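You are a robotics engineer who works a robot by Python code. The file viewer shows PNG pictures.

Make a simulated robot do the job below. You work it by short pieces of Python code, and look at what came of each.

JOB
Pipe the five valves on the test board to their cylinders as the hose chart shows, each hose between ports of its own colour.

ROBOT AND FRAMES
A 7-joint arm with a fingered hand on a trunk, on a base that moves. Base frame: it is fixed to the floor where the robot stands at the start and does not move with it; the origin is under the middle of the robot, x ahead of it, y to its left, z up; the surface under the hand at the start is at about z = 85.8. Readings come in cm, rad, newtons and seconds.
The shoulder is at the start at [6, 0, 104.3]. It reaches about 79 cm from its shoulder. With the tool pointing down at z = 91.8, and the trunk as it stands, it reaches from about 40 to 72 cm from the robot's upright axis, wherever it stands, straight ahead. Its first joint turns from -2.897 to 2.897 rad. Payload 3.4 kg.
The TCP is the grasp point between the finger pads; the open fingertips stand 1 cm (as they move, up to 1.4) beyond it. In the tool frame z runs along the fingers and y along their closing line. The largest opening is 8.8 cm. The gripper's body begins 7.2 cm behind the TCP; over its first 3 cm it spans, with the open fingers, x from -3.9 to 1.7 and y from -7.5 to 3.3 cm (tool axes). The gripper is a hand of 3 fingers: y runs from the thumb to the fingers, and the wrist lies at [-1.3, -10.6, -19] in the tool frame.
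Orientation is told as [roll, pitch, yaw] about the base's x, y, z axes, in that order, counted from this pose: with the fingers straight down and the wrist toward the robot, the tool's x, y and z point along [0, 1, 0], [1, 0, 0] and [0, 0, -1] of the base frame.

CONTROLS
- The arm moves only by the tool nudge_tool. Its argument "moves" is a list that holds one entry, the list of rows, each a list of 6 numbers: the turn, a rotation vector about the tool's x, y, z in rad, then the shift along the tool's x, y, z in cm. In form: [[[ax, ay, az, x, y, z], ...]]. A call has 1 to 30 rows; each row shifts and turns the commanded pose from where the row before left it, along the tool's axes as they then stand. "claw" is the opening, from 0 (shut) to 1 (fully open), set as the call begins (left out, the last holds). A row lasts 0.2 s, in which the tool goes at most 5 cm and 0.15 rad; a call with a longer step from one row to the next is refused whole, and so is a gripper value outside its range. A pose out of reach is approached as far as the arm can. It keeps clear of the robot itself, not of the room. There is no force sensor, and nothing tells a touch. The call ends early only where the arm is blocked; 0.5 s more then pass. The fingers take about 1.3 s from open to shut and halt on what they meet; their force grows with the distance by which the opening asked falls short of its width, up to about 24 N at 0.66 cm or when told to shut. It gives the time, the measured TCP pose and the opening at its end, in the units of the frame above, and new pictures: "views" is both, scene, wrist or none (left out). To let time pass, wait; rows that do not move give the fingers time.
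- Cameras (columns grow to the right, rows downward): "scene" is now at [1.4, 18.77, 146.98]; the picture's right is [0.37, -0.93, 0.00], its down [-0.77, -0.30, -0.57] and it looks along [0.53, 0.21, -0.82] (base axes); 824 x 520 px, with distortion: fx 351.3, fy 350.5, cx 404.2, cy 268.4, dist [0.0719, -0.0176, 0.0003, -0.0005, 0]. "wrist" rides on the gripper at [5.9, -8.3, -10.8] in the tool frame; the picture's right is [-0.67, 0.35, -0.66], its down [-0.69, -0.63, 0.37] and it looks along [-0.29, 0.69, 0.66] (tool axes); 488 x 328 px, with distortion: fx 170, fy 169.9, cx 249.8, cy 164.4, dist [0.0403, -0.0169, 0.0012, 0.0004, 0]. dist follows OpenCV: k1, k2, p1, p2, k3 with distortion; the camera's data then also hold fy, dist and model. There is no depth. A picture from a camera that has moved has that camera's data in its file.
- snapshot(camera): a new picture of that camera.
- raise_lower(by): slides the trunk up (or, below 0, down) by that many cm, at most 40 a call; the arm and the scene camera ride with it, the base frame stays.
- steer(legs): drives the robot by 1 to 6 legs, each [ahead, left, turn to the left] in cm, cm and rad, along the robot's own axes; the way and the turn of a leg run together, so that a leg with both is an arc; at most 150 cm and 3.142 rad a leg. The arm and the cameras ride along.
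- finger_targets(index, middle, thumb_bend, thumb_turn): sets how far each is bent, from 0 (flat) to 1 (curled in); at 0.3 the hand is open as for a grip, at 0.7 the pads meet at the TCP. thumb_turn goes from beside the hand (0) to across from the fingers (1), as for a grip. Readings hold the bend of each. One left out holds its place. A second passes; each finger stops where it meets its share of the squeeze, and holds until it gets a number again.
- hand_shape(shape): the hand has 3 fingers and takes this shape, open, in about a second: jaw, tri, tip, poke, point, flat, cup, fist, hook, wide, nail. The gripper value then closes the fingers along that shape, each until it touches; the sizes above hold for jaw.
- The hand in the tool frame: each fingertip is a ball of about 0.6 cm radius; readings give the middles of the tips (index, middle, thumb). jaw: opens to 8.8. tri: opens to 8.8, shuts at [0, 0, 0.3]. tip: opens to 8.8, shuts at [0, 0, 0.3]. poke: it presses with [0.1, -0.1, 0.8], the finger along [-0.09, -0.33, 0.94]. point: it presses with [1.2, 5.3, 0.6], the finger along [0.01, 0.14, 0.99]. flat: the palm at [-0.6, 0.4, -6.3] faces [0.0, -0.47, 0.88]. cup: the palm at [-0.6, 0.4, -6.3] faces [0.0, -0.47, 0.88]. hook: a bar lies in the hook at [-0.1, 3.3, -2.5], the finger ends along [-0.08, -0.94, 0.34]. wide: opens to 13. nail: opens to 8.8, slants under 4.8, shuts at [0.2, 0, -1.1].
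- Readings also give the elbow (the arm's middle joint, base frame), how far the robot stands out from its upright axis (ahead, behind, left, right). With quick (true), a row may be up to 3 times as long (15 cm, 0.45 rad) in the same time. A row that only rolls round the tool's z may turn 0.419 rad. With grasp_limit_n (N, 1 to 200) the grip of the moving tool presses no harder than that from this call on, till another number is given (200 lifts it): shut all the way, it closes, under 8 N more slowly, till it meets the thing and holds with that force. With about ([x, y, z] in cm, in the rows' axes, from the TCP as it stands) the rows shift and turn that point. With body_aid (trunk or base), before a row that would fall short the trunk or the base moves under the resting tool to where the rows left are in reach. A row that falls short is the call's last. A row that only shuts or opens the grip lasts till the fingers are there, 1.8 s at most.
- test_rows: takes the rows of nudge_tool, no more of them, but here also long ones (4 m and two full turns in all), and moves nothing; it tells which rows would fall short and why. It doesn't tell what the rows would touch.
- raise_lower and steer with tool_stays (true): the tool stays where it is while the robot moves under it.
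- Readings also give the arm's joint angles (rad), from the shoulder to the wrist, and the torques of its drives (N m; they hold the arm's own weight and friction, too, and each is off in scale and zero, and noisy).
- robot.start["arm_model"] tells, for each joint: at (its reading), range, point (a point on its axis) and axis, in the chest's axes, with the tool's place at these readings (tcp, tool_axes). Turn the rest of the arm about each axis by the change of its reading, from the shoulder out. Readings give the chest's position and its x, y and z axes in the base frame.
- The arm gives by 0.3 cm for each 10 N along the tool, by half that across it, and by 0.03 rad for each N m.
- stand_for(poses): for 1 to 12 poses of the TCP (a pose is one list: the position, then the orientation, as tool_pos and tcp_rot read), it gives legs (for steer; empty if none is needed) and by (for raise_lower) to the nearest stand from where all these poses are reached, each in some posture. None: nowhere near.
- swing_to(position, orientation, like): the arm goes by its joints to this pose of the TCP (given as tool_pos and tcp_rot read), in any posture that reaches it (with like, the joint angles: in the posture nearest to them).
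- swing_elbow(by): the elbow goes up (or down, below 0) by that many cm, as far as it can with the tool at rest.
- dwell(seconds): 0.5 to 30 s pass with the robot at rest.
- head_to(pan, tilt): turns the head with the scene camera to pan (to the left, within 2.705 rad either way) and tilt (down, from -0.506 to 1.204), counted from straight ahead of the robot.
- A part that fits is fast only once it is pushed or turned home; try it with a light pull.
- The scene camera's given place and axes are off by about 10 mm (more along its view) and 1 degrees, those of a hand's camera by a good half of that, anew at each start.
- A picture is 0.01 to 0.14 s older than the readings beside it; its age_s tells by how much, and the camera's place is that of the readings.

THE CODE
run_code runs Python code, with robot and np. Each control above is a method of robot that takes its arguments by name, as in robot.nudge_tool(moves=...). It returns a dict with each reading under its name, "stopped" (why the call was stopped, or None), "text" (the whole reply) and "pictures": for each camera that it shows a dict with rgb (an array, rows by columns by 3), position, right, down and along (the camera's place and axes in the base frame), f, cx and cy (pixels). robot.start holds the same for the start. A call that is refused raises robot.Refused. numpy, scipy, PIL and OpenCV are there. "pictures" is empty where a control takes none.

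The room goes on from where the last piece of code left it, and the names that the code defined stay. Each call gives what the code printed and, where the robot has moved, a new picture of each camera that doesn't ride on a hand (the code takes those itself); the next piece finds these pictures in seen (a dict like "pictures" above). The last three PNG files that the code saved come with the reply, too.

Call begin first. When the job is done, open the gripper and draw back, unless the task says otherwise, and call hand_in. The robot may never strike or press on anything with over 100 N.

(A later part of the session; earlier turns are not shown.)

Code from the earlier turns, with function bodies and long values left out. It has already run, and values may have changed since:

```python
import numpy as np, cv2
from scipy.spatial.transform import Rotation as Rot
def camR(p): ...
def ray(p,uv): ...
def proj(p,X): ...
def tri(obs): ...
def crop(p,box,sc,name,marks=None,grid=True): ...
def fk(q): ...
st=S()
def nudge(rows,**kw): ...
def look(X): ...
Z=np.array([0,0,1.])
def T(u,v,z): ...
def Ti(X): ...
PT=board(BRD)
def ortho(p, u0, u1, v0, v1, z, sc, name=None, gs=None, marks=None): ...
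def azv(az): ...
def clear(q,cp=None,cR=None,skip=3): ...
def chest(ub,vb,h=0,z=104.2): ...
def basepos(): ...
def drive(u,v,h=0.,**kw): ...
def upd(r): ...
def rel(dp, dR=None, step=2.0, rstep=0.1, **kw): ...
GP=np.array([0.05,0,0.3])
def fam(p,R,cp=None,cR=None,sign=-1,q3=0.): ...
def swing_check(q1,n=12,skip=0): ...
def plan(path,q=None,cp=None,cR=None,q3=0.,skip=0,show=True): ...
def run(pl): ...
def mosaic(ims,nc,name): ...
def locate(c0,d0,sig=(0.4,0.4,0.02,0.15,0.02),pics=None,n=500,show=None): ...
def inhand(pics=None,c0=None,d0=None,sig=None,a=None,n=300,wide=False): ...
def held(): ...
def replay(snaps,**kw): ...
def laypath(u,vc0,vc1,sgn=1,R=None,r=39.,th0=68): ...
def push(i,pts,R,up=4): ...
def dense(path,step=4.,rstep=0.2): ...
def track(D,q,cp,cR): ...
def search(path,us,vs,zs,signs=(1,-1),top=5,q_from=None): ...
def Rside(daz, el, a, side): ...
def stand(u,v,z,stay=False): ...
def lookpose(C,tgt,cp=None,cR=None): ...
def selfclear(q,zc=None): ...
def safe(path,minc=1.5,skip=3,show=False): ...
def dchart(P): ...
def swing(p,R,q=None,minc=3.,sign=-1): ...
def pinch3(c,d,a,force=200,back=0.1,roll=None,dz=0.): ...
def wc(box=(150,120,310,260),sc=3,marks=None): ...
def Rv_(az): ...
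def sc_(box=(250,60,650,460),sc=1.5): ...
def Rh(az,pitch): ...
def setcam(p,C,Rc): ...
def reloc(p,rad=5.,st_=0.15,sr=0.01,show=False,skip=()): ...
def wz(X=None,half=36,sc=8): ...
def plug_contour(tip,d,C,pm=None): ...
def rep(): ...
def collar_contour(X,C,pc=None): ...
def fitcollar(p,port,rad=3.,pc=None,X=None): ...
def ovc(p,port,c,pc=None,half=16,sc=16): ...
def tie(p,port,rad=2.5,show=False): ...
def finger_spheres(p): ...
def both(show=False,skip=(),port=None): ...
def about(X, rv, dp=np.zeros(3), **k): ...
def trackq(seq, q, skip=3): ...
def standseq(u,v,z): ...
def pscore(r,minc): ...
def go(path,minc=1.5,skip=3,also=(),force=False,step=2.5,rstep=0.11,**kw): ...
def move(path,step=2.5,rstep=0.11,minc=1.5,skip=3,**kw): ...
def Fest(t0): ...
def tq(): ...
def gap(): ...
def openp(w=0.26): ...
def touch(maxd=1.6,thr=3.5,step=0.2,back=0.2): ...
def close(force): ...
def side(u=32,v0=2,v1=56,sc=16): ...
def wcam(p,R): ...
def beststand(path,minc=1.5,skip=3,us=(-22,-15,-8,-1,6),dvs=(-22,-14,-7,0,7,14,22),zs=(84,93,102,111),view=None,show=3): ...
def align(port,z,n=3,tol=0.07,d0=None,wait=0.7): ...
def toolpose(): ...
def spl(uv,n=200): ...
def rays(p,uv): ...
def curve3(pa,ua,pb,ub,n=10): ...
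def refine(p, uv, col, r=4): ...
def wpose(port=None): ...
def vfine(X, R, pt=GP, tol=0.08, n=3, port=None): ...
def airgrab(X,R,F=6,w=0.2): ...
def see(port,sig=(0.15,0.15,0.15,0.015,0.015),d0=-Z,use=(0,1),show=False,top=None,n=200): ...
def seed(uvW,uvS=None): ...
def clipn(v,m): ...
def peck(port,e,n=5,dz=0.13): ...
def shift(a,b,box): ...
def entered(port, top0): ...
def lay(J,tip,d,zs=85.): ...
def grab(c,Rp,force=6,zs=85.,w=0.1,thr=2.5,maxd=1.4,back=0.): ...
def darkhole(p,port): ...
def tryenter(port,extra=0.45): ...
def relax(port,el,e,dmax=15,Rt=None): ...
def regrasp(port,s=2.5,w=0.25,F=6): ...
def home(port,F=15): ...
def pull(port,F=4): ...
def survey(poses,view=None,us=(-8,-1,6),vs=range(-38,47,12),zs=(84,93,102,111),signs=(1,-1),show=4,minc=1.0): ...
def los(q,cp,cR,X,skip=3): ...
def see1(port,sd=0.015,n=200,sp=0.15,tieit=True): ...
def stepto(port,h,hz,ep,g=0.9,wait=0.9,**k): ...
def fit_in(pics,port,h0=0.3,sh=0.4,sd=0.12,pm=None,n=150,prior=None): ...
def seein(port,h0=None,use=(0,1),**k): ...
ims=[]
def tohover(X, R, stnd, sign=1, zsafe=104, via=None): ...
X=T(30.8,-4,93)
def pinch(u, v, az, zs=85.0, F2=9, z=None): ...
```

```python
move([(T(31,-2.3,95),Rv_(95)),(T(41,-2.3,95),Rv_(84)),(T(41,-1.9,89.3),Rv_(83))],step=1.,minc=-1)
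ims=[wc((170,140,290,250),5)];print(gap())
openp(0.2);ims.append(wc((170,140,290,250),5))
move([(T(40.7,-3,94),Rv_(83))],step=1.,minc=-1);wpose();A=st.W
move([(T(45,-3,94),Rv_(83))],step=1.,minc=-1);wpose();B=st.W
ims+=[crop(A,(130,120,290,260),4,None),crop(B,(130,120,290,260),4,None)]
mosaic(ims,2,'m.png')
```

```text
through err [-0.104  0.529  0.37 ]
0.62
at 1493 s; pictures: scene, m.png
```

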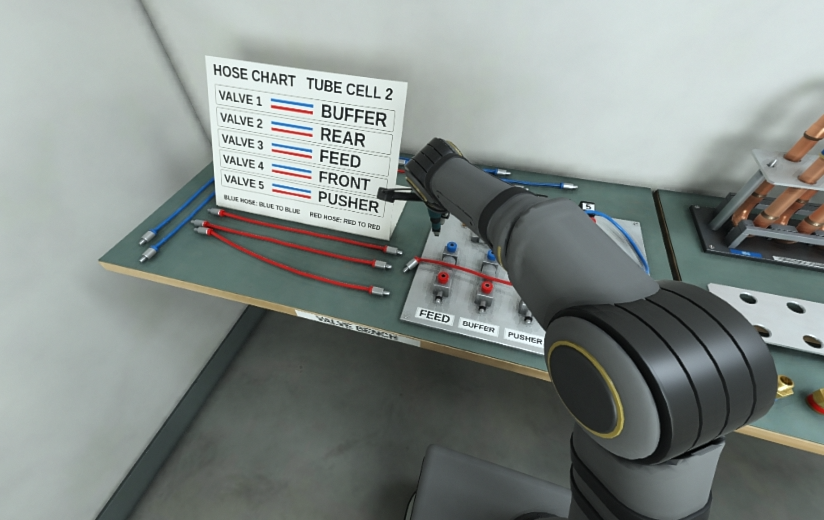

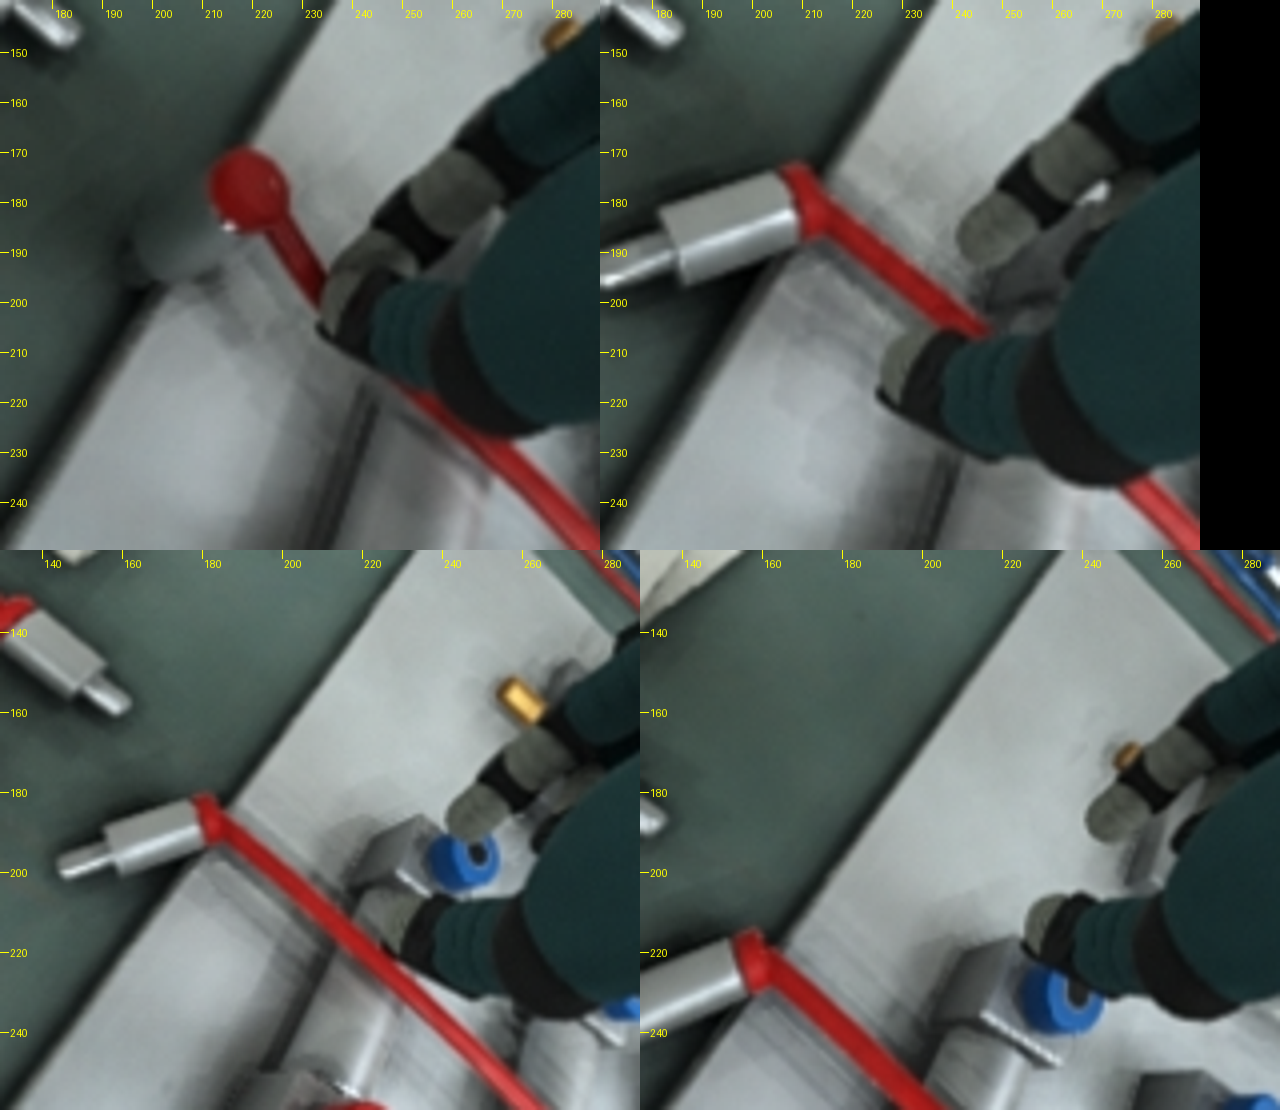

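```python
ua=refine(A,[(188,191),(198,200),(208,208),(218,217)],'r');ub=refine(B,[(165,225),(175,233.5),(185,242),(195,251),(203,258)],'r')
C=curve3(A,ua,B,ub,5);print(np.c_[Ti(C[:,:3]),C[:,3]].round(2))
J,res=tri([(A,(183,187.5)),(B,(160.5,222))]);print(Ti(J),res,list(A['m']),list(B['m']))
```

```text
[[42.08 -0.16 86.42  0.  ]
 [41.8  -1.22 86.8   0.  ]
 [41.5  -2.26 87.19  0.01]
 [41.18 -3.28 87.59  0.01]
 [40.87 -4.31 87.93  0.  ]]
[42.43   0.418 85.619] [array([-0., -0.]), array([0., 0.])] ['c1r', 'c2r'] ['c2b', 'c3b']
at 1493 s; pictures: none, as the robot has not moved
```

```python
Rp=Rh(75,10);X=T(41.63,-1.75,86.9)
move([(X+Z*4-Rp@GP,Rp)],minc=-1)
openp(0.15);vfine(X+Z*1.5,Rp,n=2,tol=0.15);ims=[wc((190,160,290,240),5)];e=vfine(X,Rp);print(Ti(e).round(2),list(st.W.get('m',[])));ims.append(wc((190,160,290,240),5))
g=close(6);print(g,st.r['fingertips']);ims.append(wc((190,160,290,240),5))
if g>1.3:
    rel(Z*1,step=0.4);print(gap());rel(Z*2.5,step=0.6);print(gap());nudge([[0]*6]*2,claw=0.,grasp_limit_n=9);ims.append(wc((190,160,290,240),5));print(gap())
mosaic(ims,2,'m.png')
```

```text
[0.07 0.02 0.04] ['c1r']
1.19 [[0.09, 0.59, 0.41], [-0.71, -0.21, -4.83], [-0.08, -0.6, 0.35]]
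at 1502 s; pictures: scene, m.png
```

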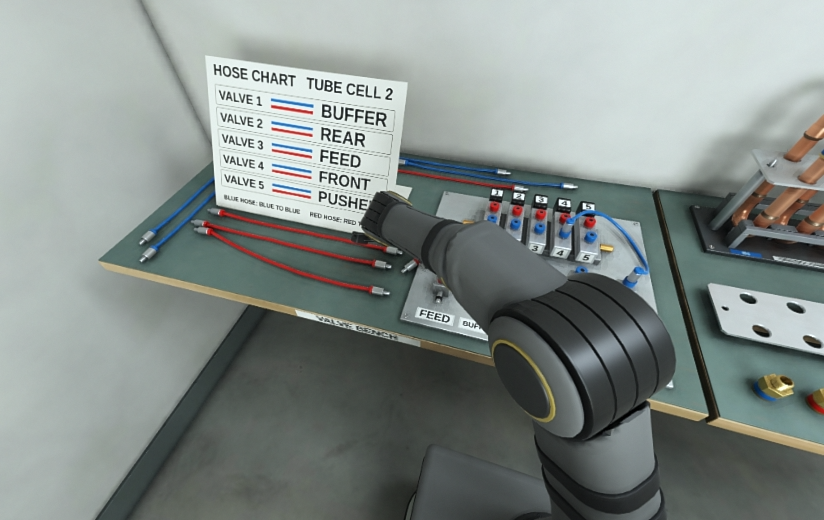

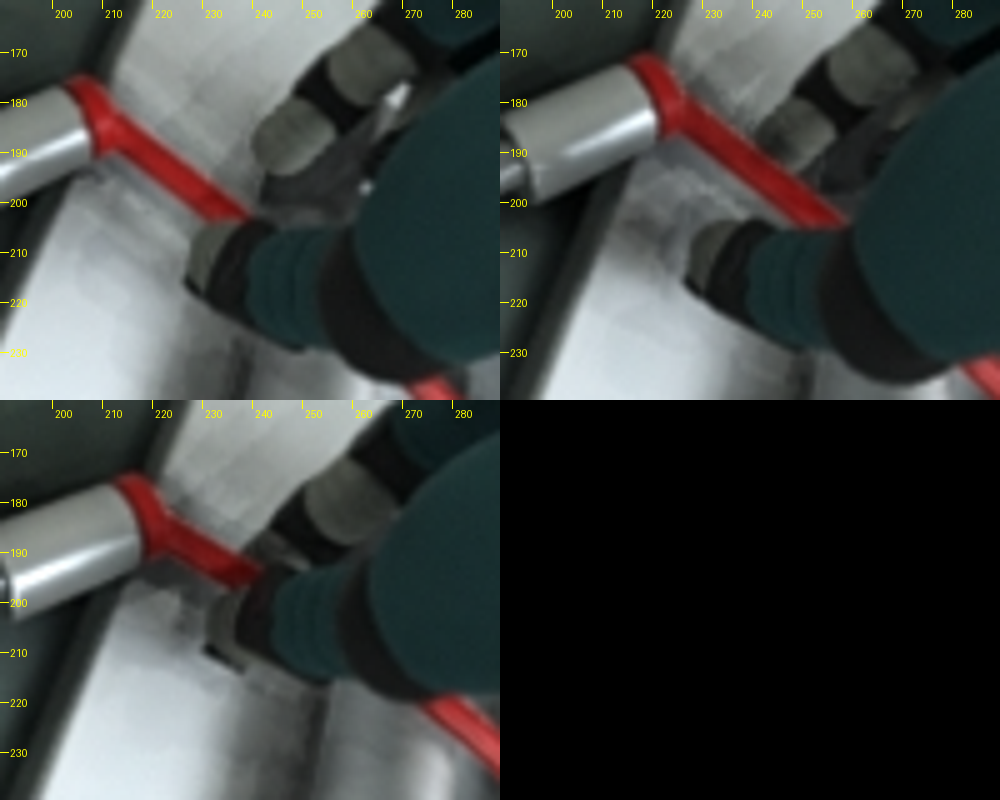

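```python
print(proj(st.wp,st.fp+st.fR@GP),proj(st.wp,st.fp+st.fR@(GP+[0,0,-0.5])),proj(st.wp,st.fp+st.fR@(GP+[0,0.5,0])),proj(st.wp,st.fp+st.fR@(GP+[2.3,0,0])))
openp(0.15);rel(-st.R[:,2]*0.45-st.R[:,0]*0.1,step=0.15);ims=[wc((190,160,290,240),5)]
g=close(6);print(g,st.r['fingertips']);ims.append(wc((190,160,290,240),5))
if g>1.3:
    rel(Z*1,step=0.4);print(gap());rel(Z*2.5,step=0.6);print(gap());nudge([[0]*6]*2,claw=0.,grasp_limit_n=9);ims.append(wc((190,160,290,240),5));print(gap())
mosaic(ims,3,'m.png')
```

```text
[240.051 197.937] [243.656 196.505] [242.217 193.631] [221.004 180.632]
1.52 [[0.1, 0.7, 0.33], [-0.73, -0.23, -4.67], [0.02, -0.82, 0.35]]
1.52
1.52
1.4100000000000001
at 1511 s; pictures: scene, m.png
```

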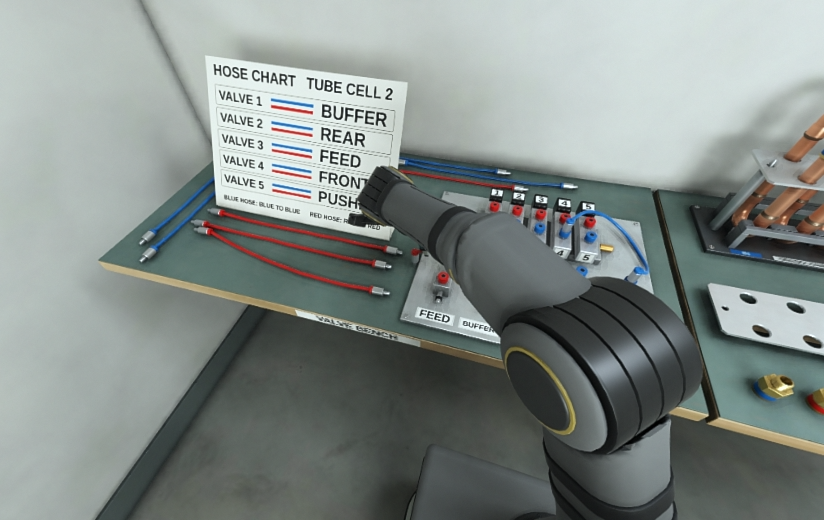

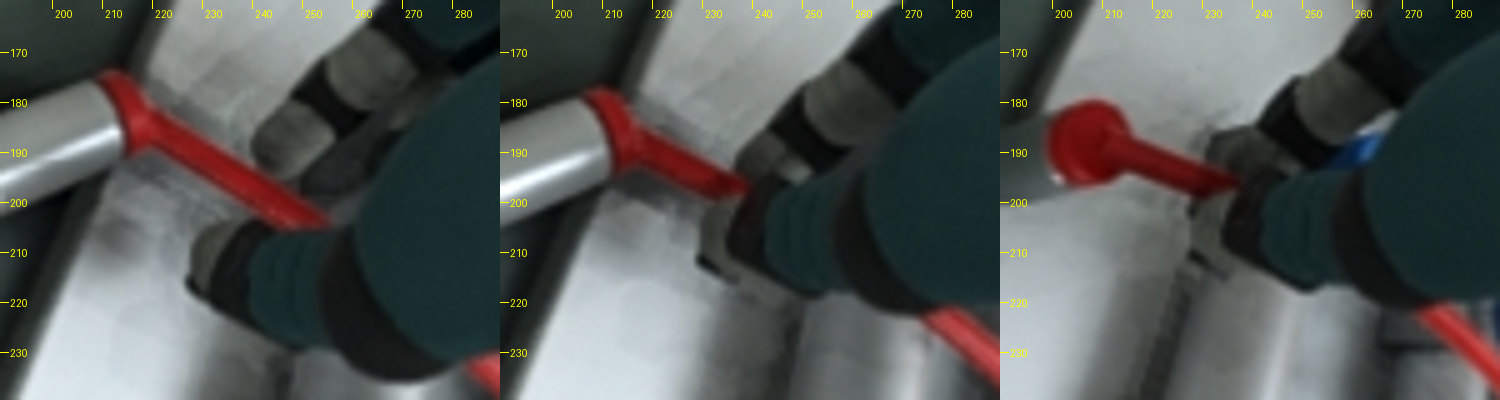

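```python
port='v4r';Xp=PT[port]-azv(140)*2.0
go([(T(42.5,-4,97),Rh(85,10)),(T(47,-11,105),Rh(100,10))],also=[(T(53,-19,107),Rh(115,12)),(Xp+Z*10,Rh(135,15)),(Xp+Z*2,Rh(140,36))],step=1.5)
ims=[wc((170,140,290,250),4)];print(gap())
move([(T(53,-19,107),Rh(115,12)),(Xp+Z*11,Rh(135,15))],step=1.5);ims.append(wc((170,140,290,250),4));print(gap(),st.q.round(2))
look(PT[port]);ims.append(sc_((320,180,500,360),4))
mosaic(ims,3,'m.png')
```

```text
through err [ 0.544  0.293 -0.08 ]
1.3599999999999999
through err [ 0.859  0.326 -0.029]
1.52 [ 0.18  0.61  0.18  0.86  0.28  1.11 -1.04]
at 1523 s; pictures: scene, m.png
```

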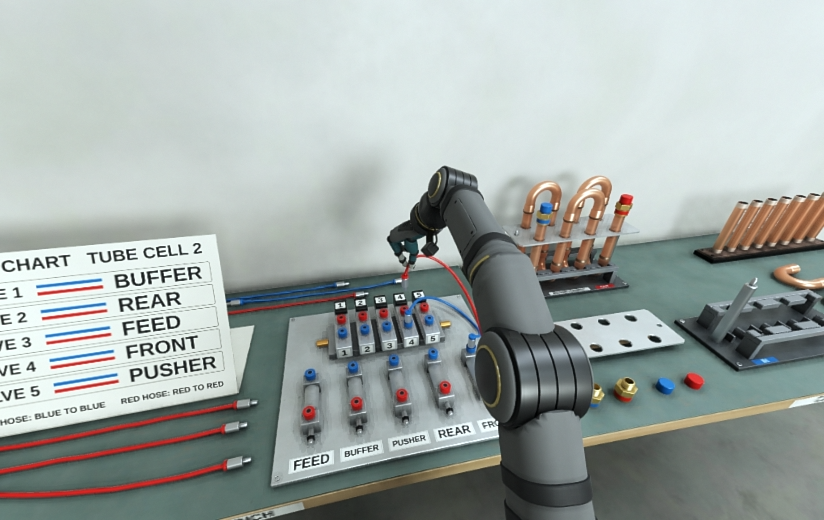

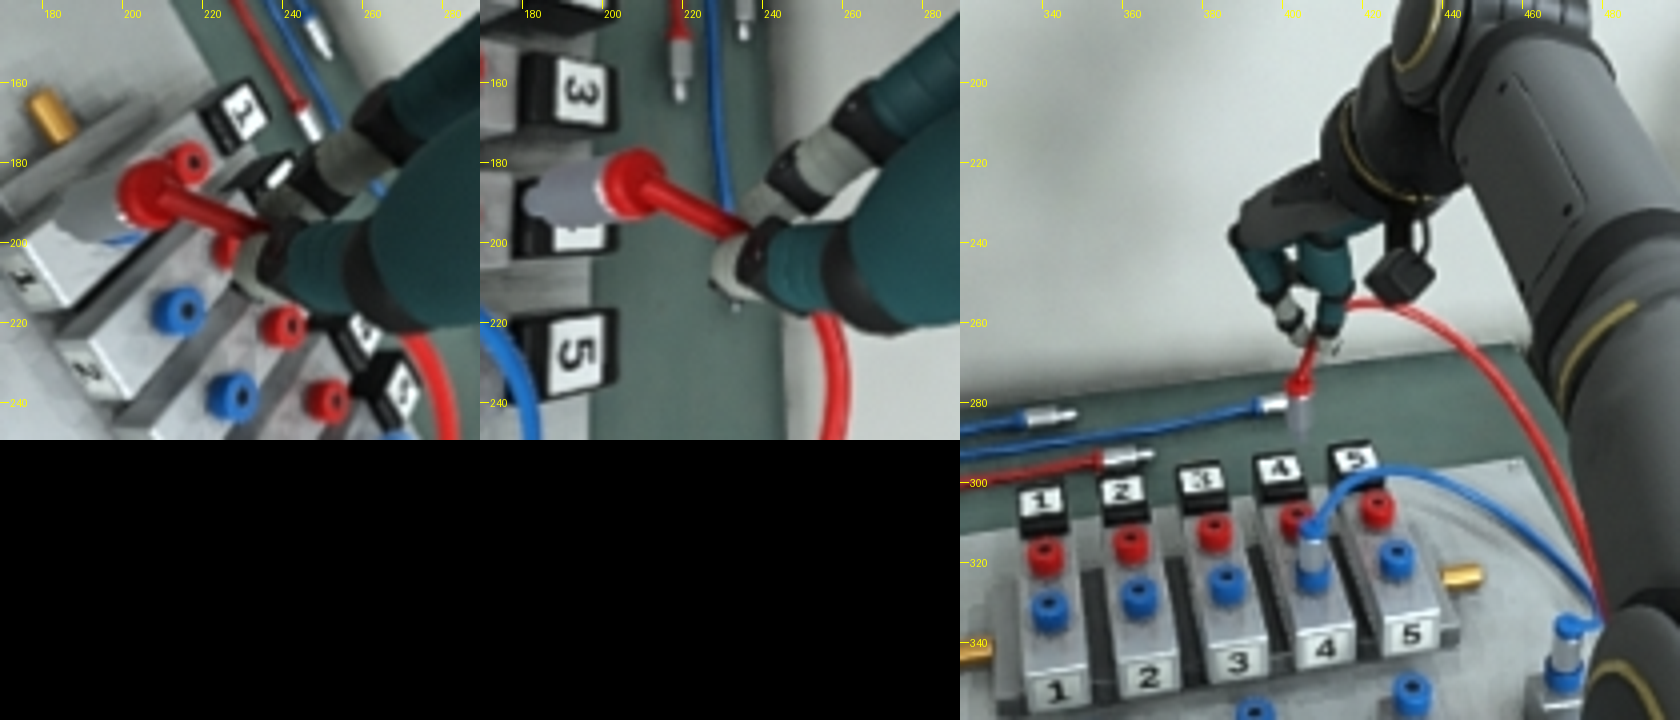

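```python
stand(3,-24,95,stay=True)
move([(Xp+Z*7.6,Rh(140,15))],step=1.)
look(PT[port]);both(True)
mosaic([crop(st.W,(150,130,290,250),5,None,proj(st.W,PT[port])),crop(st.S,(374,248,444,318),9,None,proj(st.S,PT[port]))],2,'m.png');print(gap(),st.q.round(2))
```

```text
base [  3.175 -23.361  -0.011]
reloc ['v1b', 'v2b', 'v3b', 'v5b', 'v2r', 'v3r', 'v5r'] dt [-0.04 -0.07 -0.02] dr [-0.01  -0.     0.019] res 0.23
reloc ['c1b', 'c2b', 'c3b', 'c4b', 'c1r', 'c2r', 'c3r', 'c4r', 'v1b', 'v2b', 'v3b', 'v5b', 'v1r', 'v2r', 'v3r', 'v4r', 'v5r'] dt [ 0.04 -0.02  0.05] dr [-0.  0.  0.] res 0.42
1.52 [ 0.4   0.25  0.21  1.49  0.51  0.97 -1.43]
at 1530 s; pictures: scene, m.png
```

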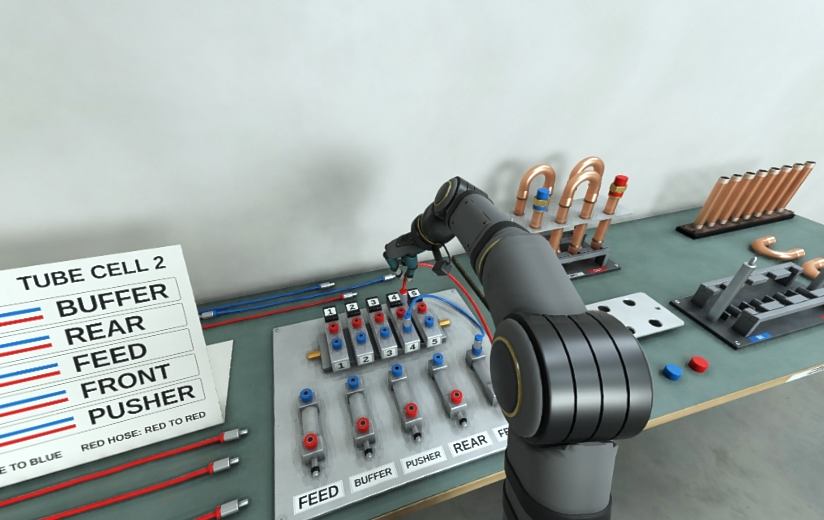

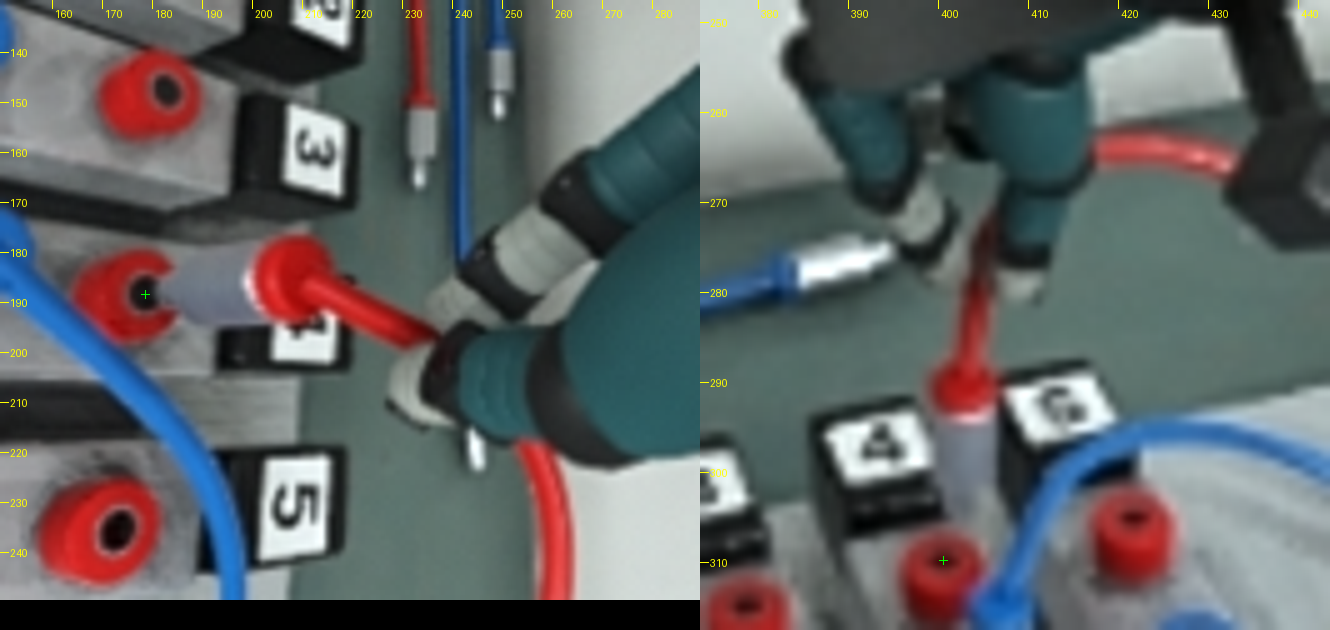

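```python
seed((210,185),(403,290.3));e=see(port);ims=list(st.ims)
st.y0=float(st.top[1]);hz,ep=see1(port);ims+=st.ims
mosaic(ims,3,'m.png')
```

```text
[array([-0.6,  0.2]), array([-0.1, -0.2])]
tool top [ 2.74 -0.57  1.07]
tip-port [-0.69 -0.37  1.91] d [-0.02 -0.02 -1.  ] sc 6.4 tool top [ 2.65 -0.48  1.06]
h 1.89 plane err [ 0.51 -0.08] d [-0.02 -0.01] sc 6.2 top [ 2.66 -0.48  1.07] yfree -0.53
at 1532 s; pictures: m.png
```

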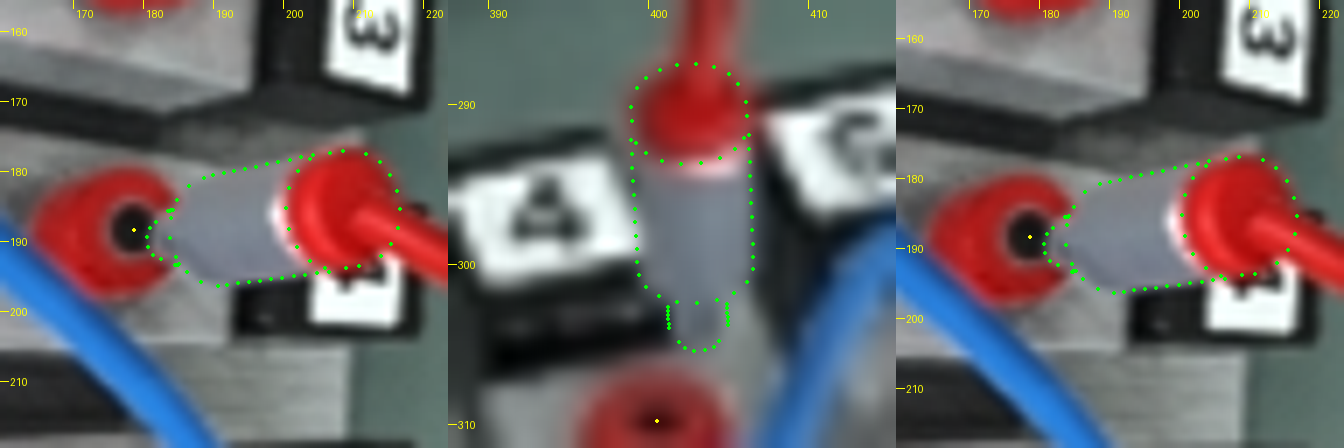

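```python
def enter(port,hz,ep):
    ims[:]=[]
    if hz>1.2: hz,ep=stepto(port,0.8,hz,ep,g=1.0,wait=1.2)
    if hz>0.55: hz,ep=stepto(port,0.35,hz,ep)
    for i in range(4):
        if np.linalg.norm(ep)<0.1 and hz<0.3: break
        hz,ep=stepto(port,0.2,hz,ep,g=0.7)
    ims[:]=ims[-1:]
    hz,ep=stepto(port,0.0,hz,ep,g=0.6,sd=0.05)
    if hz>-0.12: hz,ep=stepto(port,-0.18,hz,ep,g=0.6,sd=0.05)
    rel(-Z*0.25,step=0.1);upd(robot.dwell(seconds=0.5));hz,ep=see1(port,sd=0.05);ims.extend(st.ims)
    m=proj(st.W,PT[port]);a=np.clip(st.W['rgb'].astype(float)/255,0,1)**0.6;Wg=dict(st.W);Wg['rgb']=(a*255).astype(np.uint8)
    ims.append(crop(Wg,(m[0]-16,m[1]-16,m[0]+16,m[1]+16),14,None,grid=False));print('dark %.2f'%darkhole(st.W,port));mosaic(ims,3,'m.png');return hz,ep
st.held=True
hz,ep=enter(port,hz,ep)
```

```text
h 0.84 plane err [-0.03 -0.01] d [-0.02 -0.02] sc 6.4 top [ 2.66 -0.48  1.1 ] yfree -0.57
h 0.41 plane err [0.14 0.1 ] d [-0.01 -0.02] sc 6.5 top [ 2.66 -0.48  1.1 ] yfree -0.56
h 0.26 plane err [-0.04  0.04] d [-0.02 -0.01] sc 6.2 top [ 2.64 -0.48  1.1 ] yfree -0.53
h -0.15 plane err [-0.08  0.04] d [-0.02  0.01] sc 6.0 top [ 2.62 -0.48  1.11] yfree -0.54
h -0.30 plane err [-0.25 -0.04] d [-0.03 -0.  ] sc 6.0 top [ 2.62 -0.48  0.94] yfree -0.46
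dark 0.00
at 1542 s; pictures: scene, m.png
```

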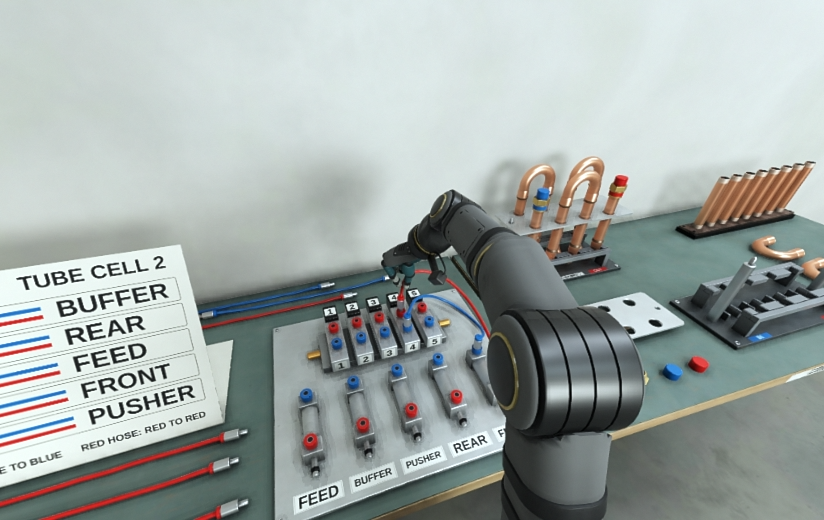

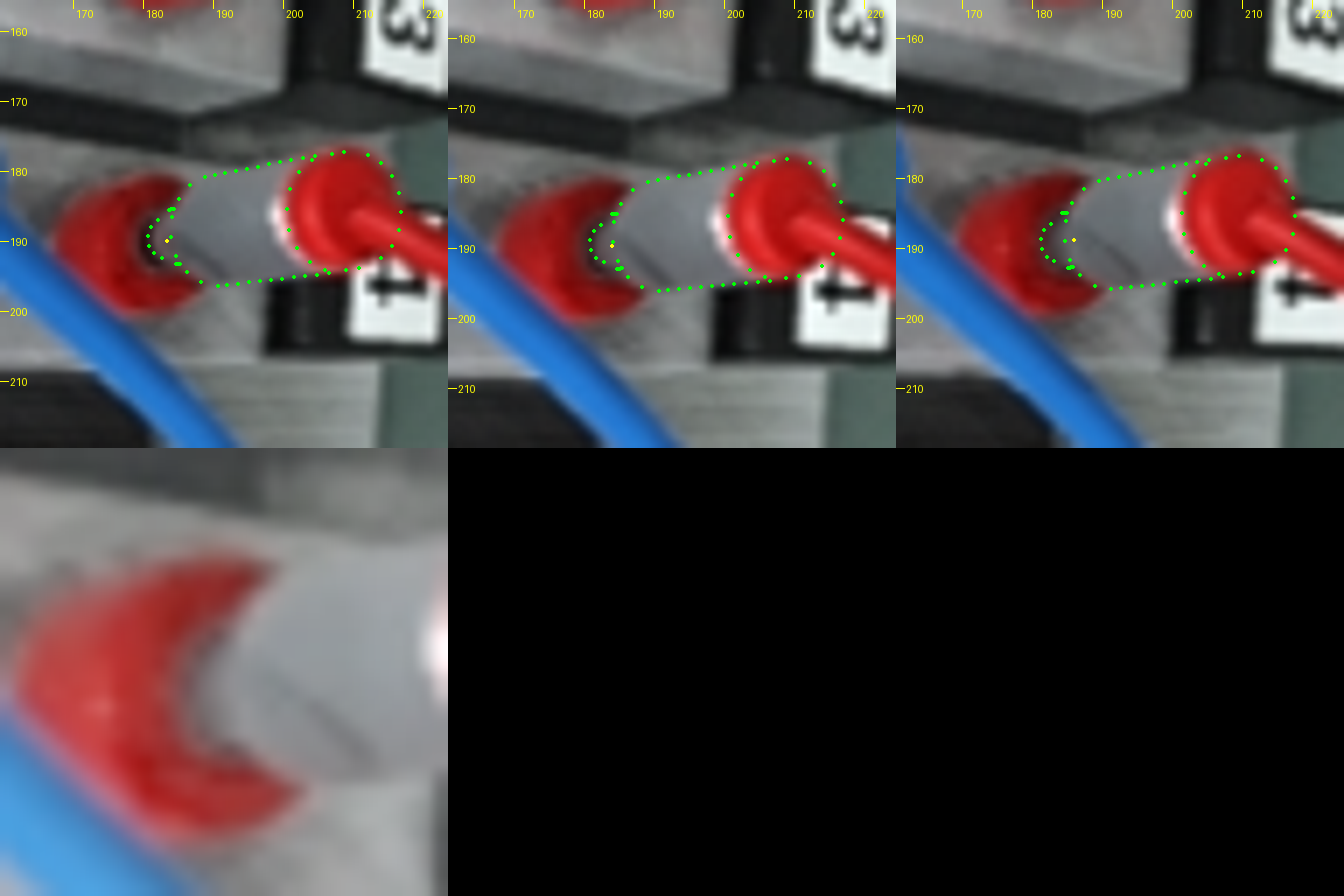

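```python
ims=[];st.mono=False;e=seein(port,0.22,sh=0.15,sd=0.06);ims+=st.ims
e=relax(port,0,e,12,Rh(140,24))
mosaic(ims,4,'m.png')
```

```text
depth 0.29 top off [0.04 0.02] tool top [ 2.62 -0.47  0.93] pinch-J [ 2.13 -1.03  1.29] gap 1.52 sc 533 dark 0.00
depth 0.35 top off [ 0.07 -0.14] tool top [ 2.57 -0.52  0.41] pinch-J [ 2.19 -1.02  0.91] gap 1.52 sc 524 dark 0.00
depth 0.43 top off [0.09 0.02] tool top [ 2.44 -0.49 -0.13] pinch-J [ 2.19 -1.05  0.46] gap 1.41 sc 527 dark 0.00
weak tie 4.8239594
depth 0.30 top off [0.08 0.11] tool top [ 2.28 -0.49 -0.81] pinch-J [ 2.26 -1.14 -0.11] gap 1.41 sc 520 dark 0.00
at 1546 s; pictures: scene, m.png
```

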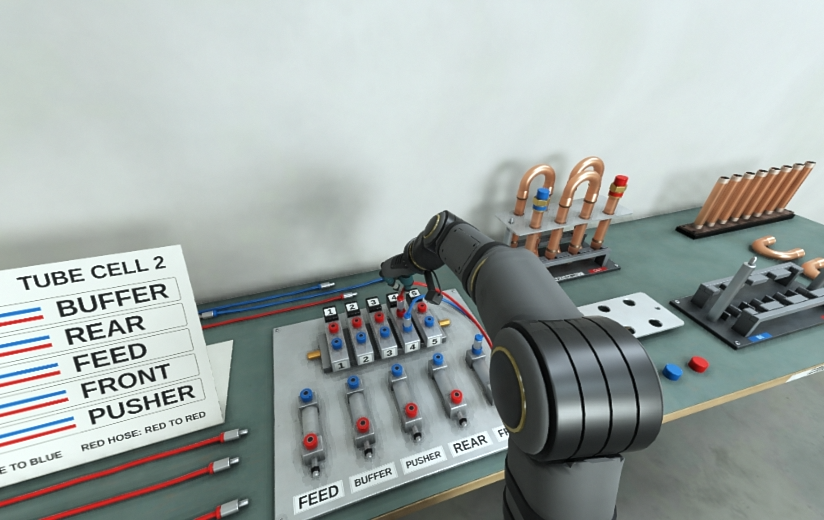

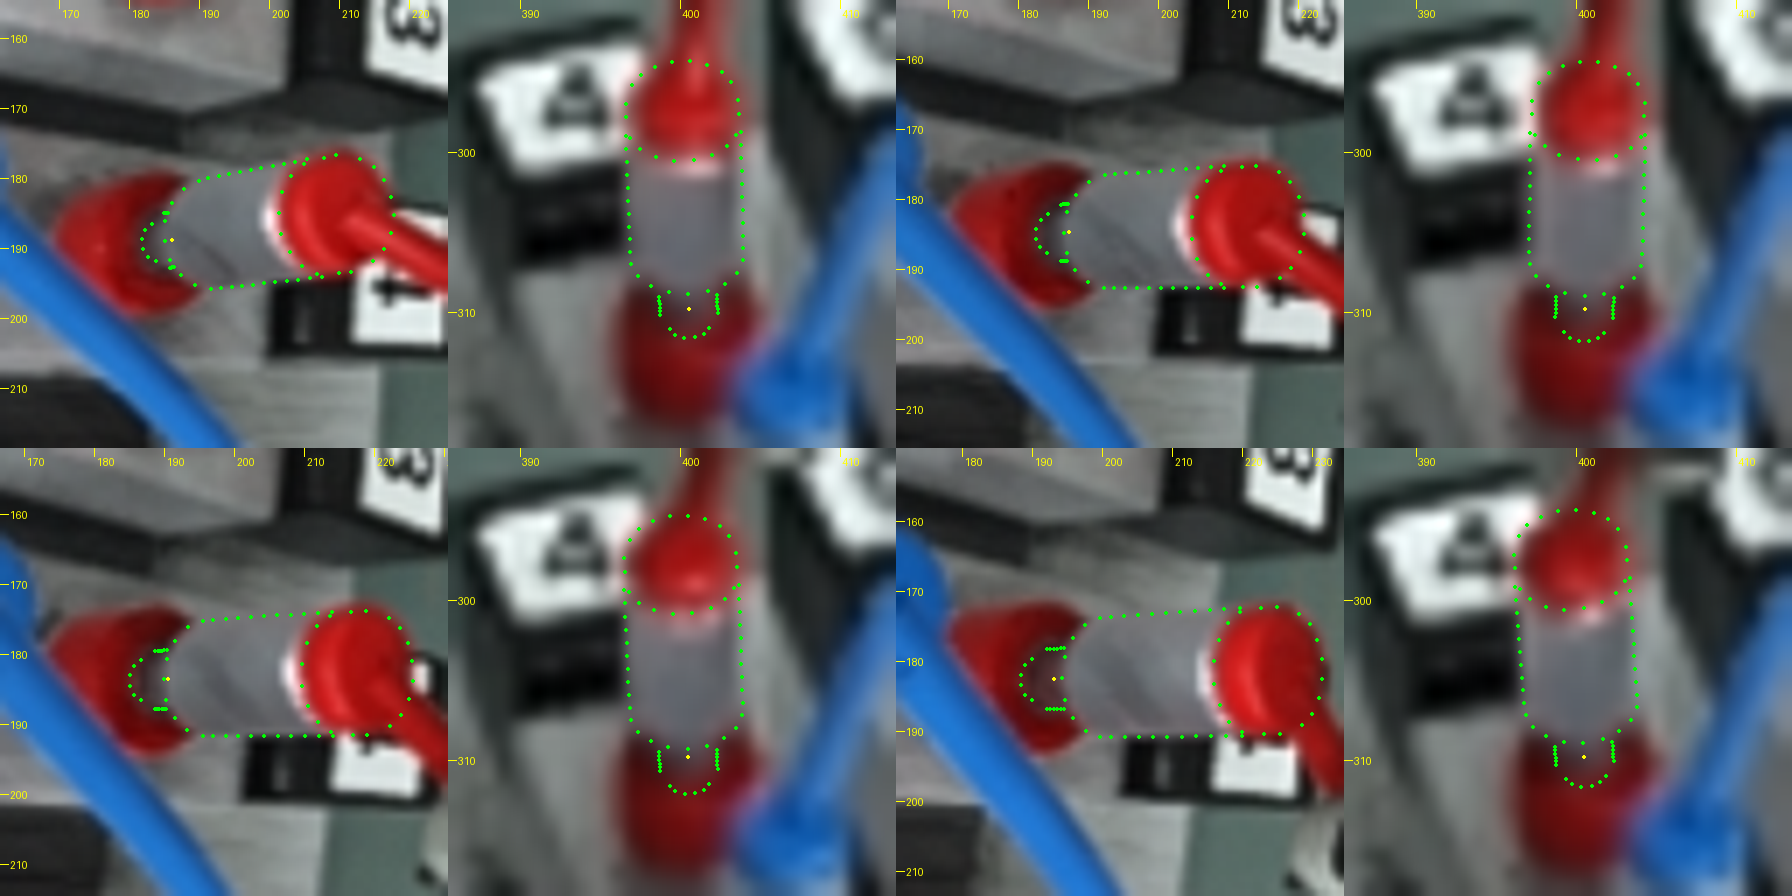

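```python
def tie(p,port,rad=2.5,show=False):
    if getattr(st,'notie',False): return p
    c,sc=fitcollar(p,port,rad,X=PT[port]+Z*0.04)
    if show: print('tie',c.round(2),round(float(sc),1))
    if sc<5: print('weak tie',sc);return p
    m=proj(p,PT[port]);_,a=ray(p,m+c);_,b=ray(p,m);r=np.cross(a,b)
    return setcam(p,p['position'],Rot.from_rotvec(r).as_matrix()@camR(p))
st.notie=True;ims=[]
t0=tq();e=relax(port,-50,e,14,Rh(142,33));print(Ti(Fest(t0)).round(1),list(st.W['m']))
mosaic(ims,4,'m.png')
```

```text
depth 0.28 top off [0.16 0.07] tool top [ 1.77 -0.3  -1.42] pinch-J [ 2.02 -1.16 -0.75] gap 1.39 sc 510 dark 0.00
depth 0.34 top off [ 0.07 -0.02] tool top [ 1.34 -0.29 -1.82] pinch-J [ 1.9  -1.08 -1.19] gap 1.39 sc 518 dark 0.00
depth 0.41 top off [-0.04  0.05] tool top [ 0.77 -0.18 -1.99] pinch-J [ 1.56 -0.96 -1.57] gap 1.39 sc 479 dark 0.00
depth 0.42 top off [-0.12  0.08] tool top [ 0.52 -0.15 -2.15] pinch-J [ 1.46 -0.92 -1.81] gap 1.39 sc 453 dark 0.00
depth 0.45 top off [-0.09  0.12] tool top [ 0.44 -0.12 -2.16] pinch-J [ 1.42 -0.93 -1.83] gap 1.29 sc 443 dark 0.00
[1.  0.2 3.9] ['v2b', 'v3b', 'v5b', 'v1r', 'v2r', 'v3r', 'v5r']
at 1551 s; pictures: scene, m.png
```

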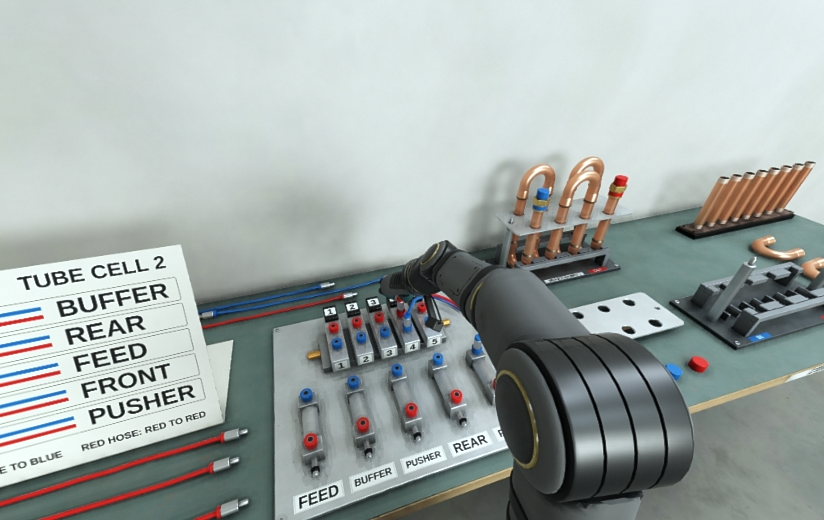

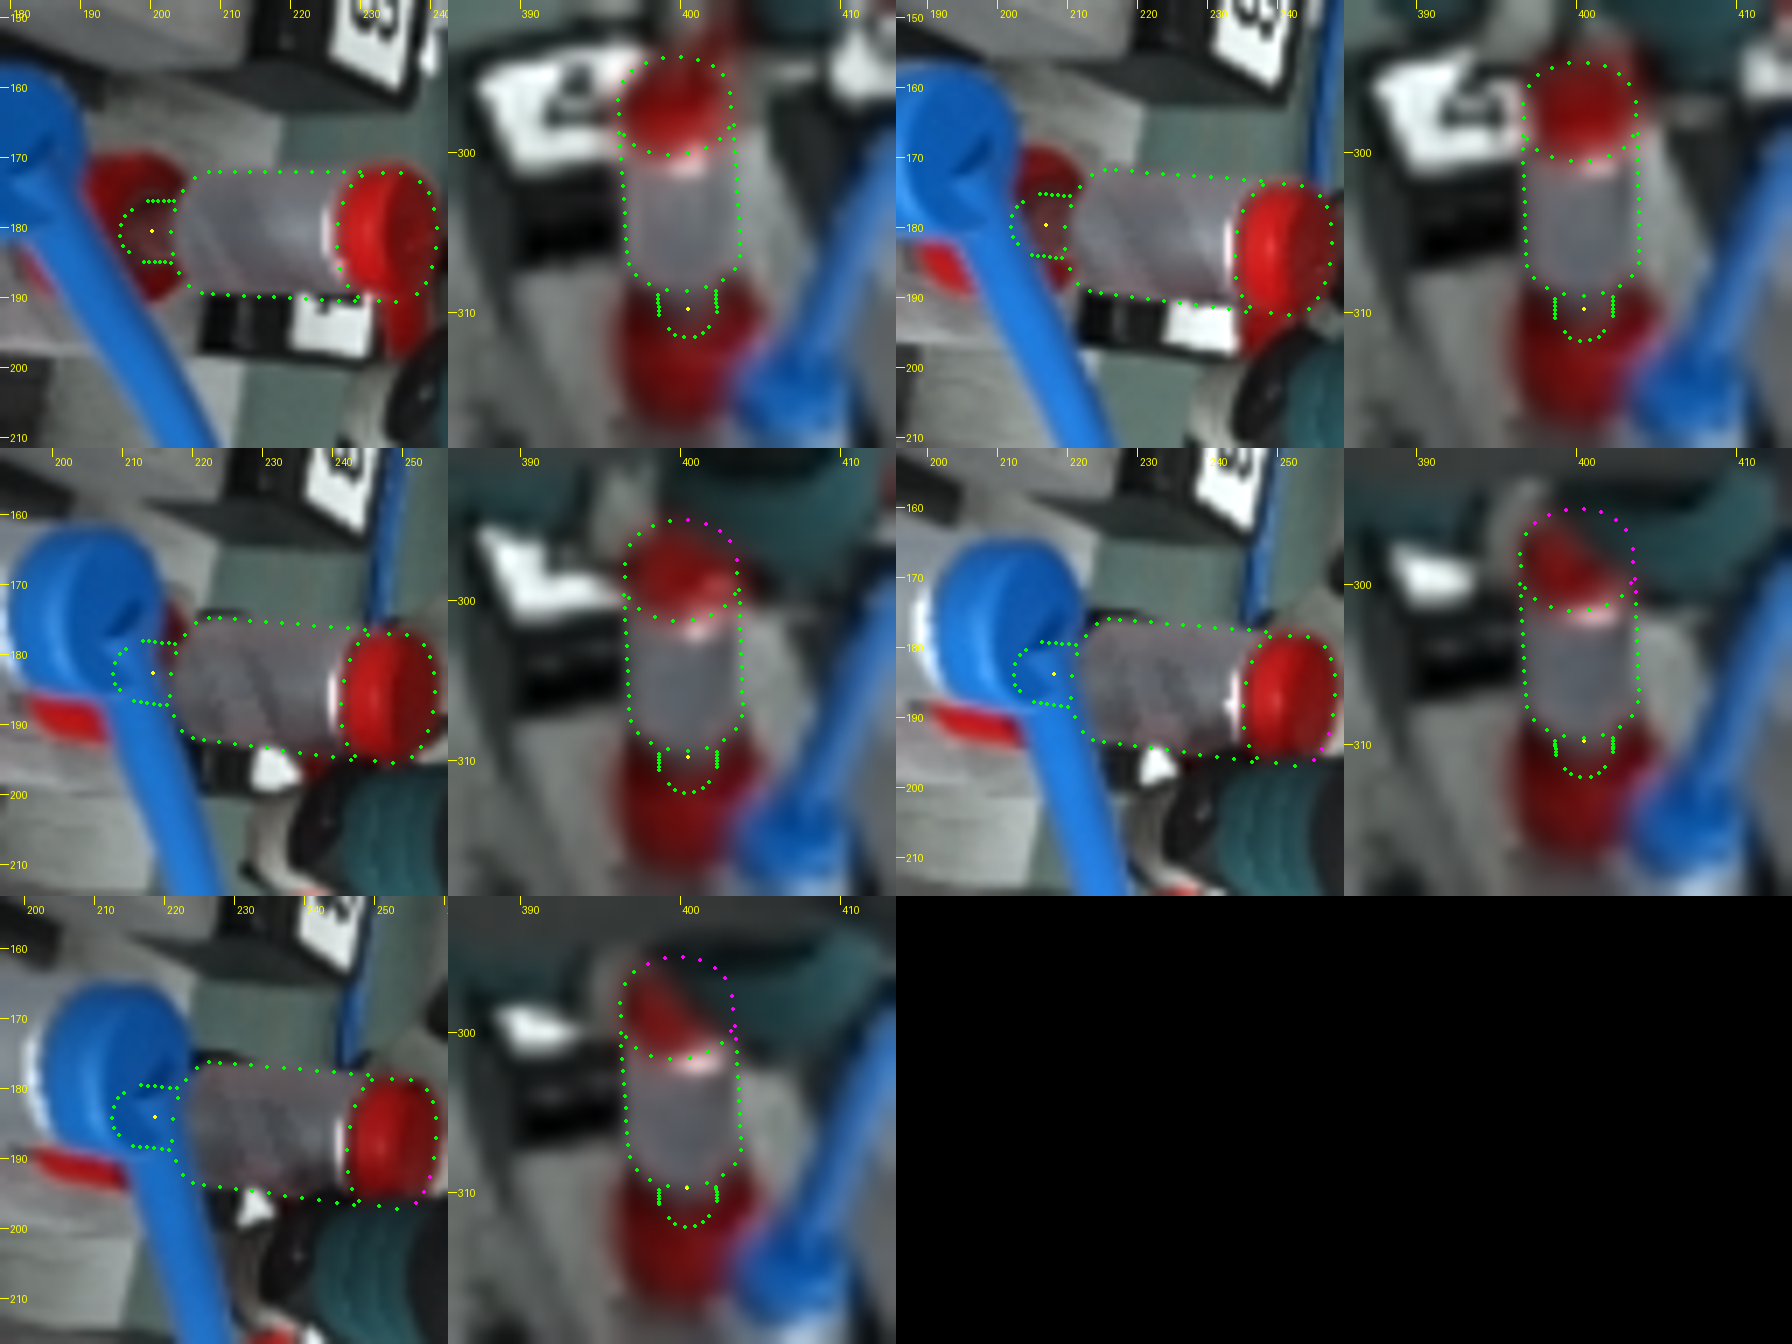

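```python
def deepen(port,e,n=5,goal=0.56,F=13):
    nudge([[0]*6]*3,claw=0.,grasp_limit_n=F);upd(robot.dwell(seconds=0.5))
    for i in range(n):
        r=st.tp+st.tR@GP-st.J;L=np.linalg.norm(r);h=r*[1,1,0];Lh=np.linalg.norm(h);L1=max(1.05,Lh-0.3);dp=np.zeros(3)
        if Lh>1.05: dp=h/Lh*(L1-Lh)+Z*(-np.sqrt(L*L-L1*L1)-r[2])
        f=Fest(st.t0)[2]
        rel(dp-clipn(e,0.35)*0.8-Z*(0.15 if f<5.5 else 0),step=0.12);print('F',Ti(Fest(st.t0)).round(1),end=' ');e=seein(port,st.h+0.04,sh=0.2,sd=0.05);ims.extend(st.ims)
        if (st.h>=goal and np.linalg.norm(e)<0.2) or gap()<1.0: break
    return e
st.t0=t0;ims=[];e=deepen(port,e);mosaic(ims,4,'m.png')
```

```text
F [-0.2  0.1  7.6] depth 0.57 top off [-0.18  0.14] tool top [ 0.33 -0.14 -2.27] pinch-J [ 1.4  -0.88 -1.99] gap 1.33 sc 403 dark 0.00
F [3.2 0.5 9.4] depth 0.65 top off [-0.16  0.11] tool top [ 0.16 -0.1  -2.27] pinch-J [ 1.26 -0.83 -2.08] gap 1.33 sc 360 dark 0.00
at 1554 s; pictures: scene, m.png
```

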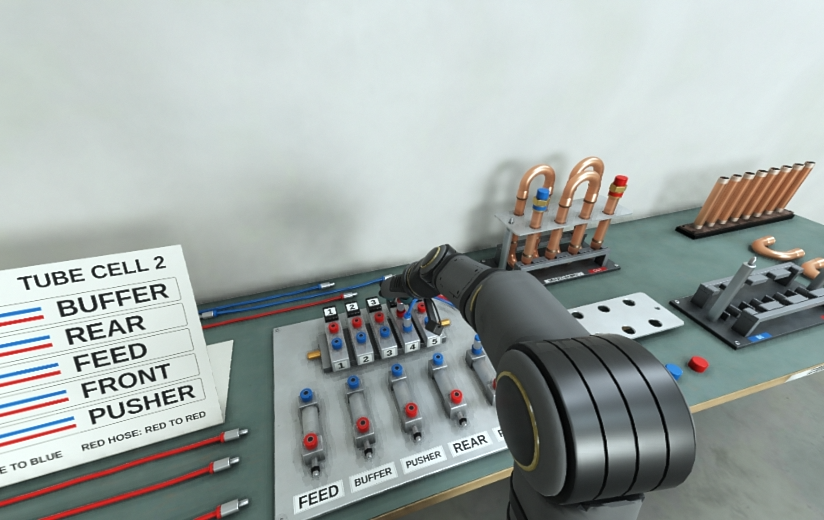

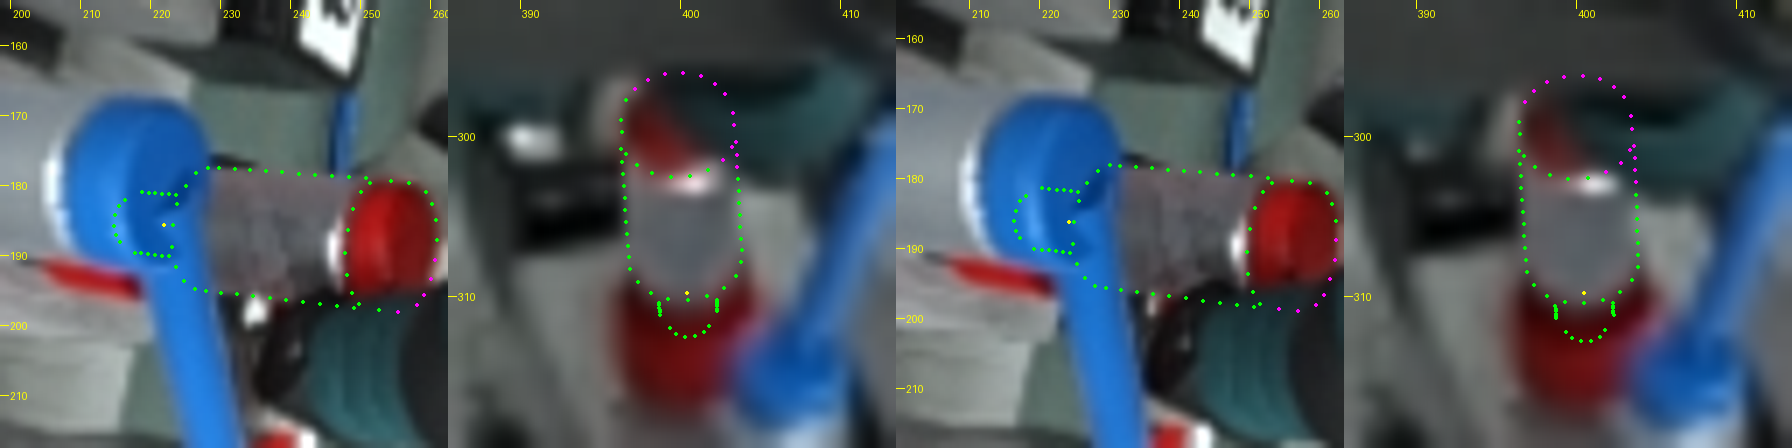

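```python
ims=[];st.held=False;rel(Z*0.15,step=0.1)
ok=regrasp(port);print(ok)
mosaic(ims,4,'m.png')
```

```text
depth 0.50 top off [-0.06  0.23] tool top [-0.04  0.05 -2.49] pinch-J [ 1.14 -0.94 -2.37] gap 3.58 sc 355 dark 0.00
err [-0.   -0.04  0.01]
gap 2.30 [[0.09, 1.01, 0.34], [-0.67, -0.28, -4.68], [0.01, -1.29, 0.22]]
True
at 1561 s; pictures: scene, m.png
```

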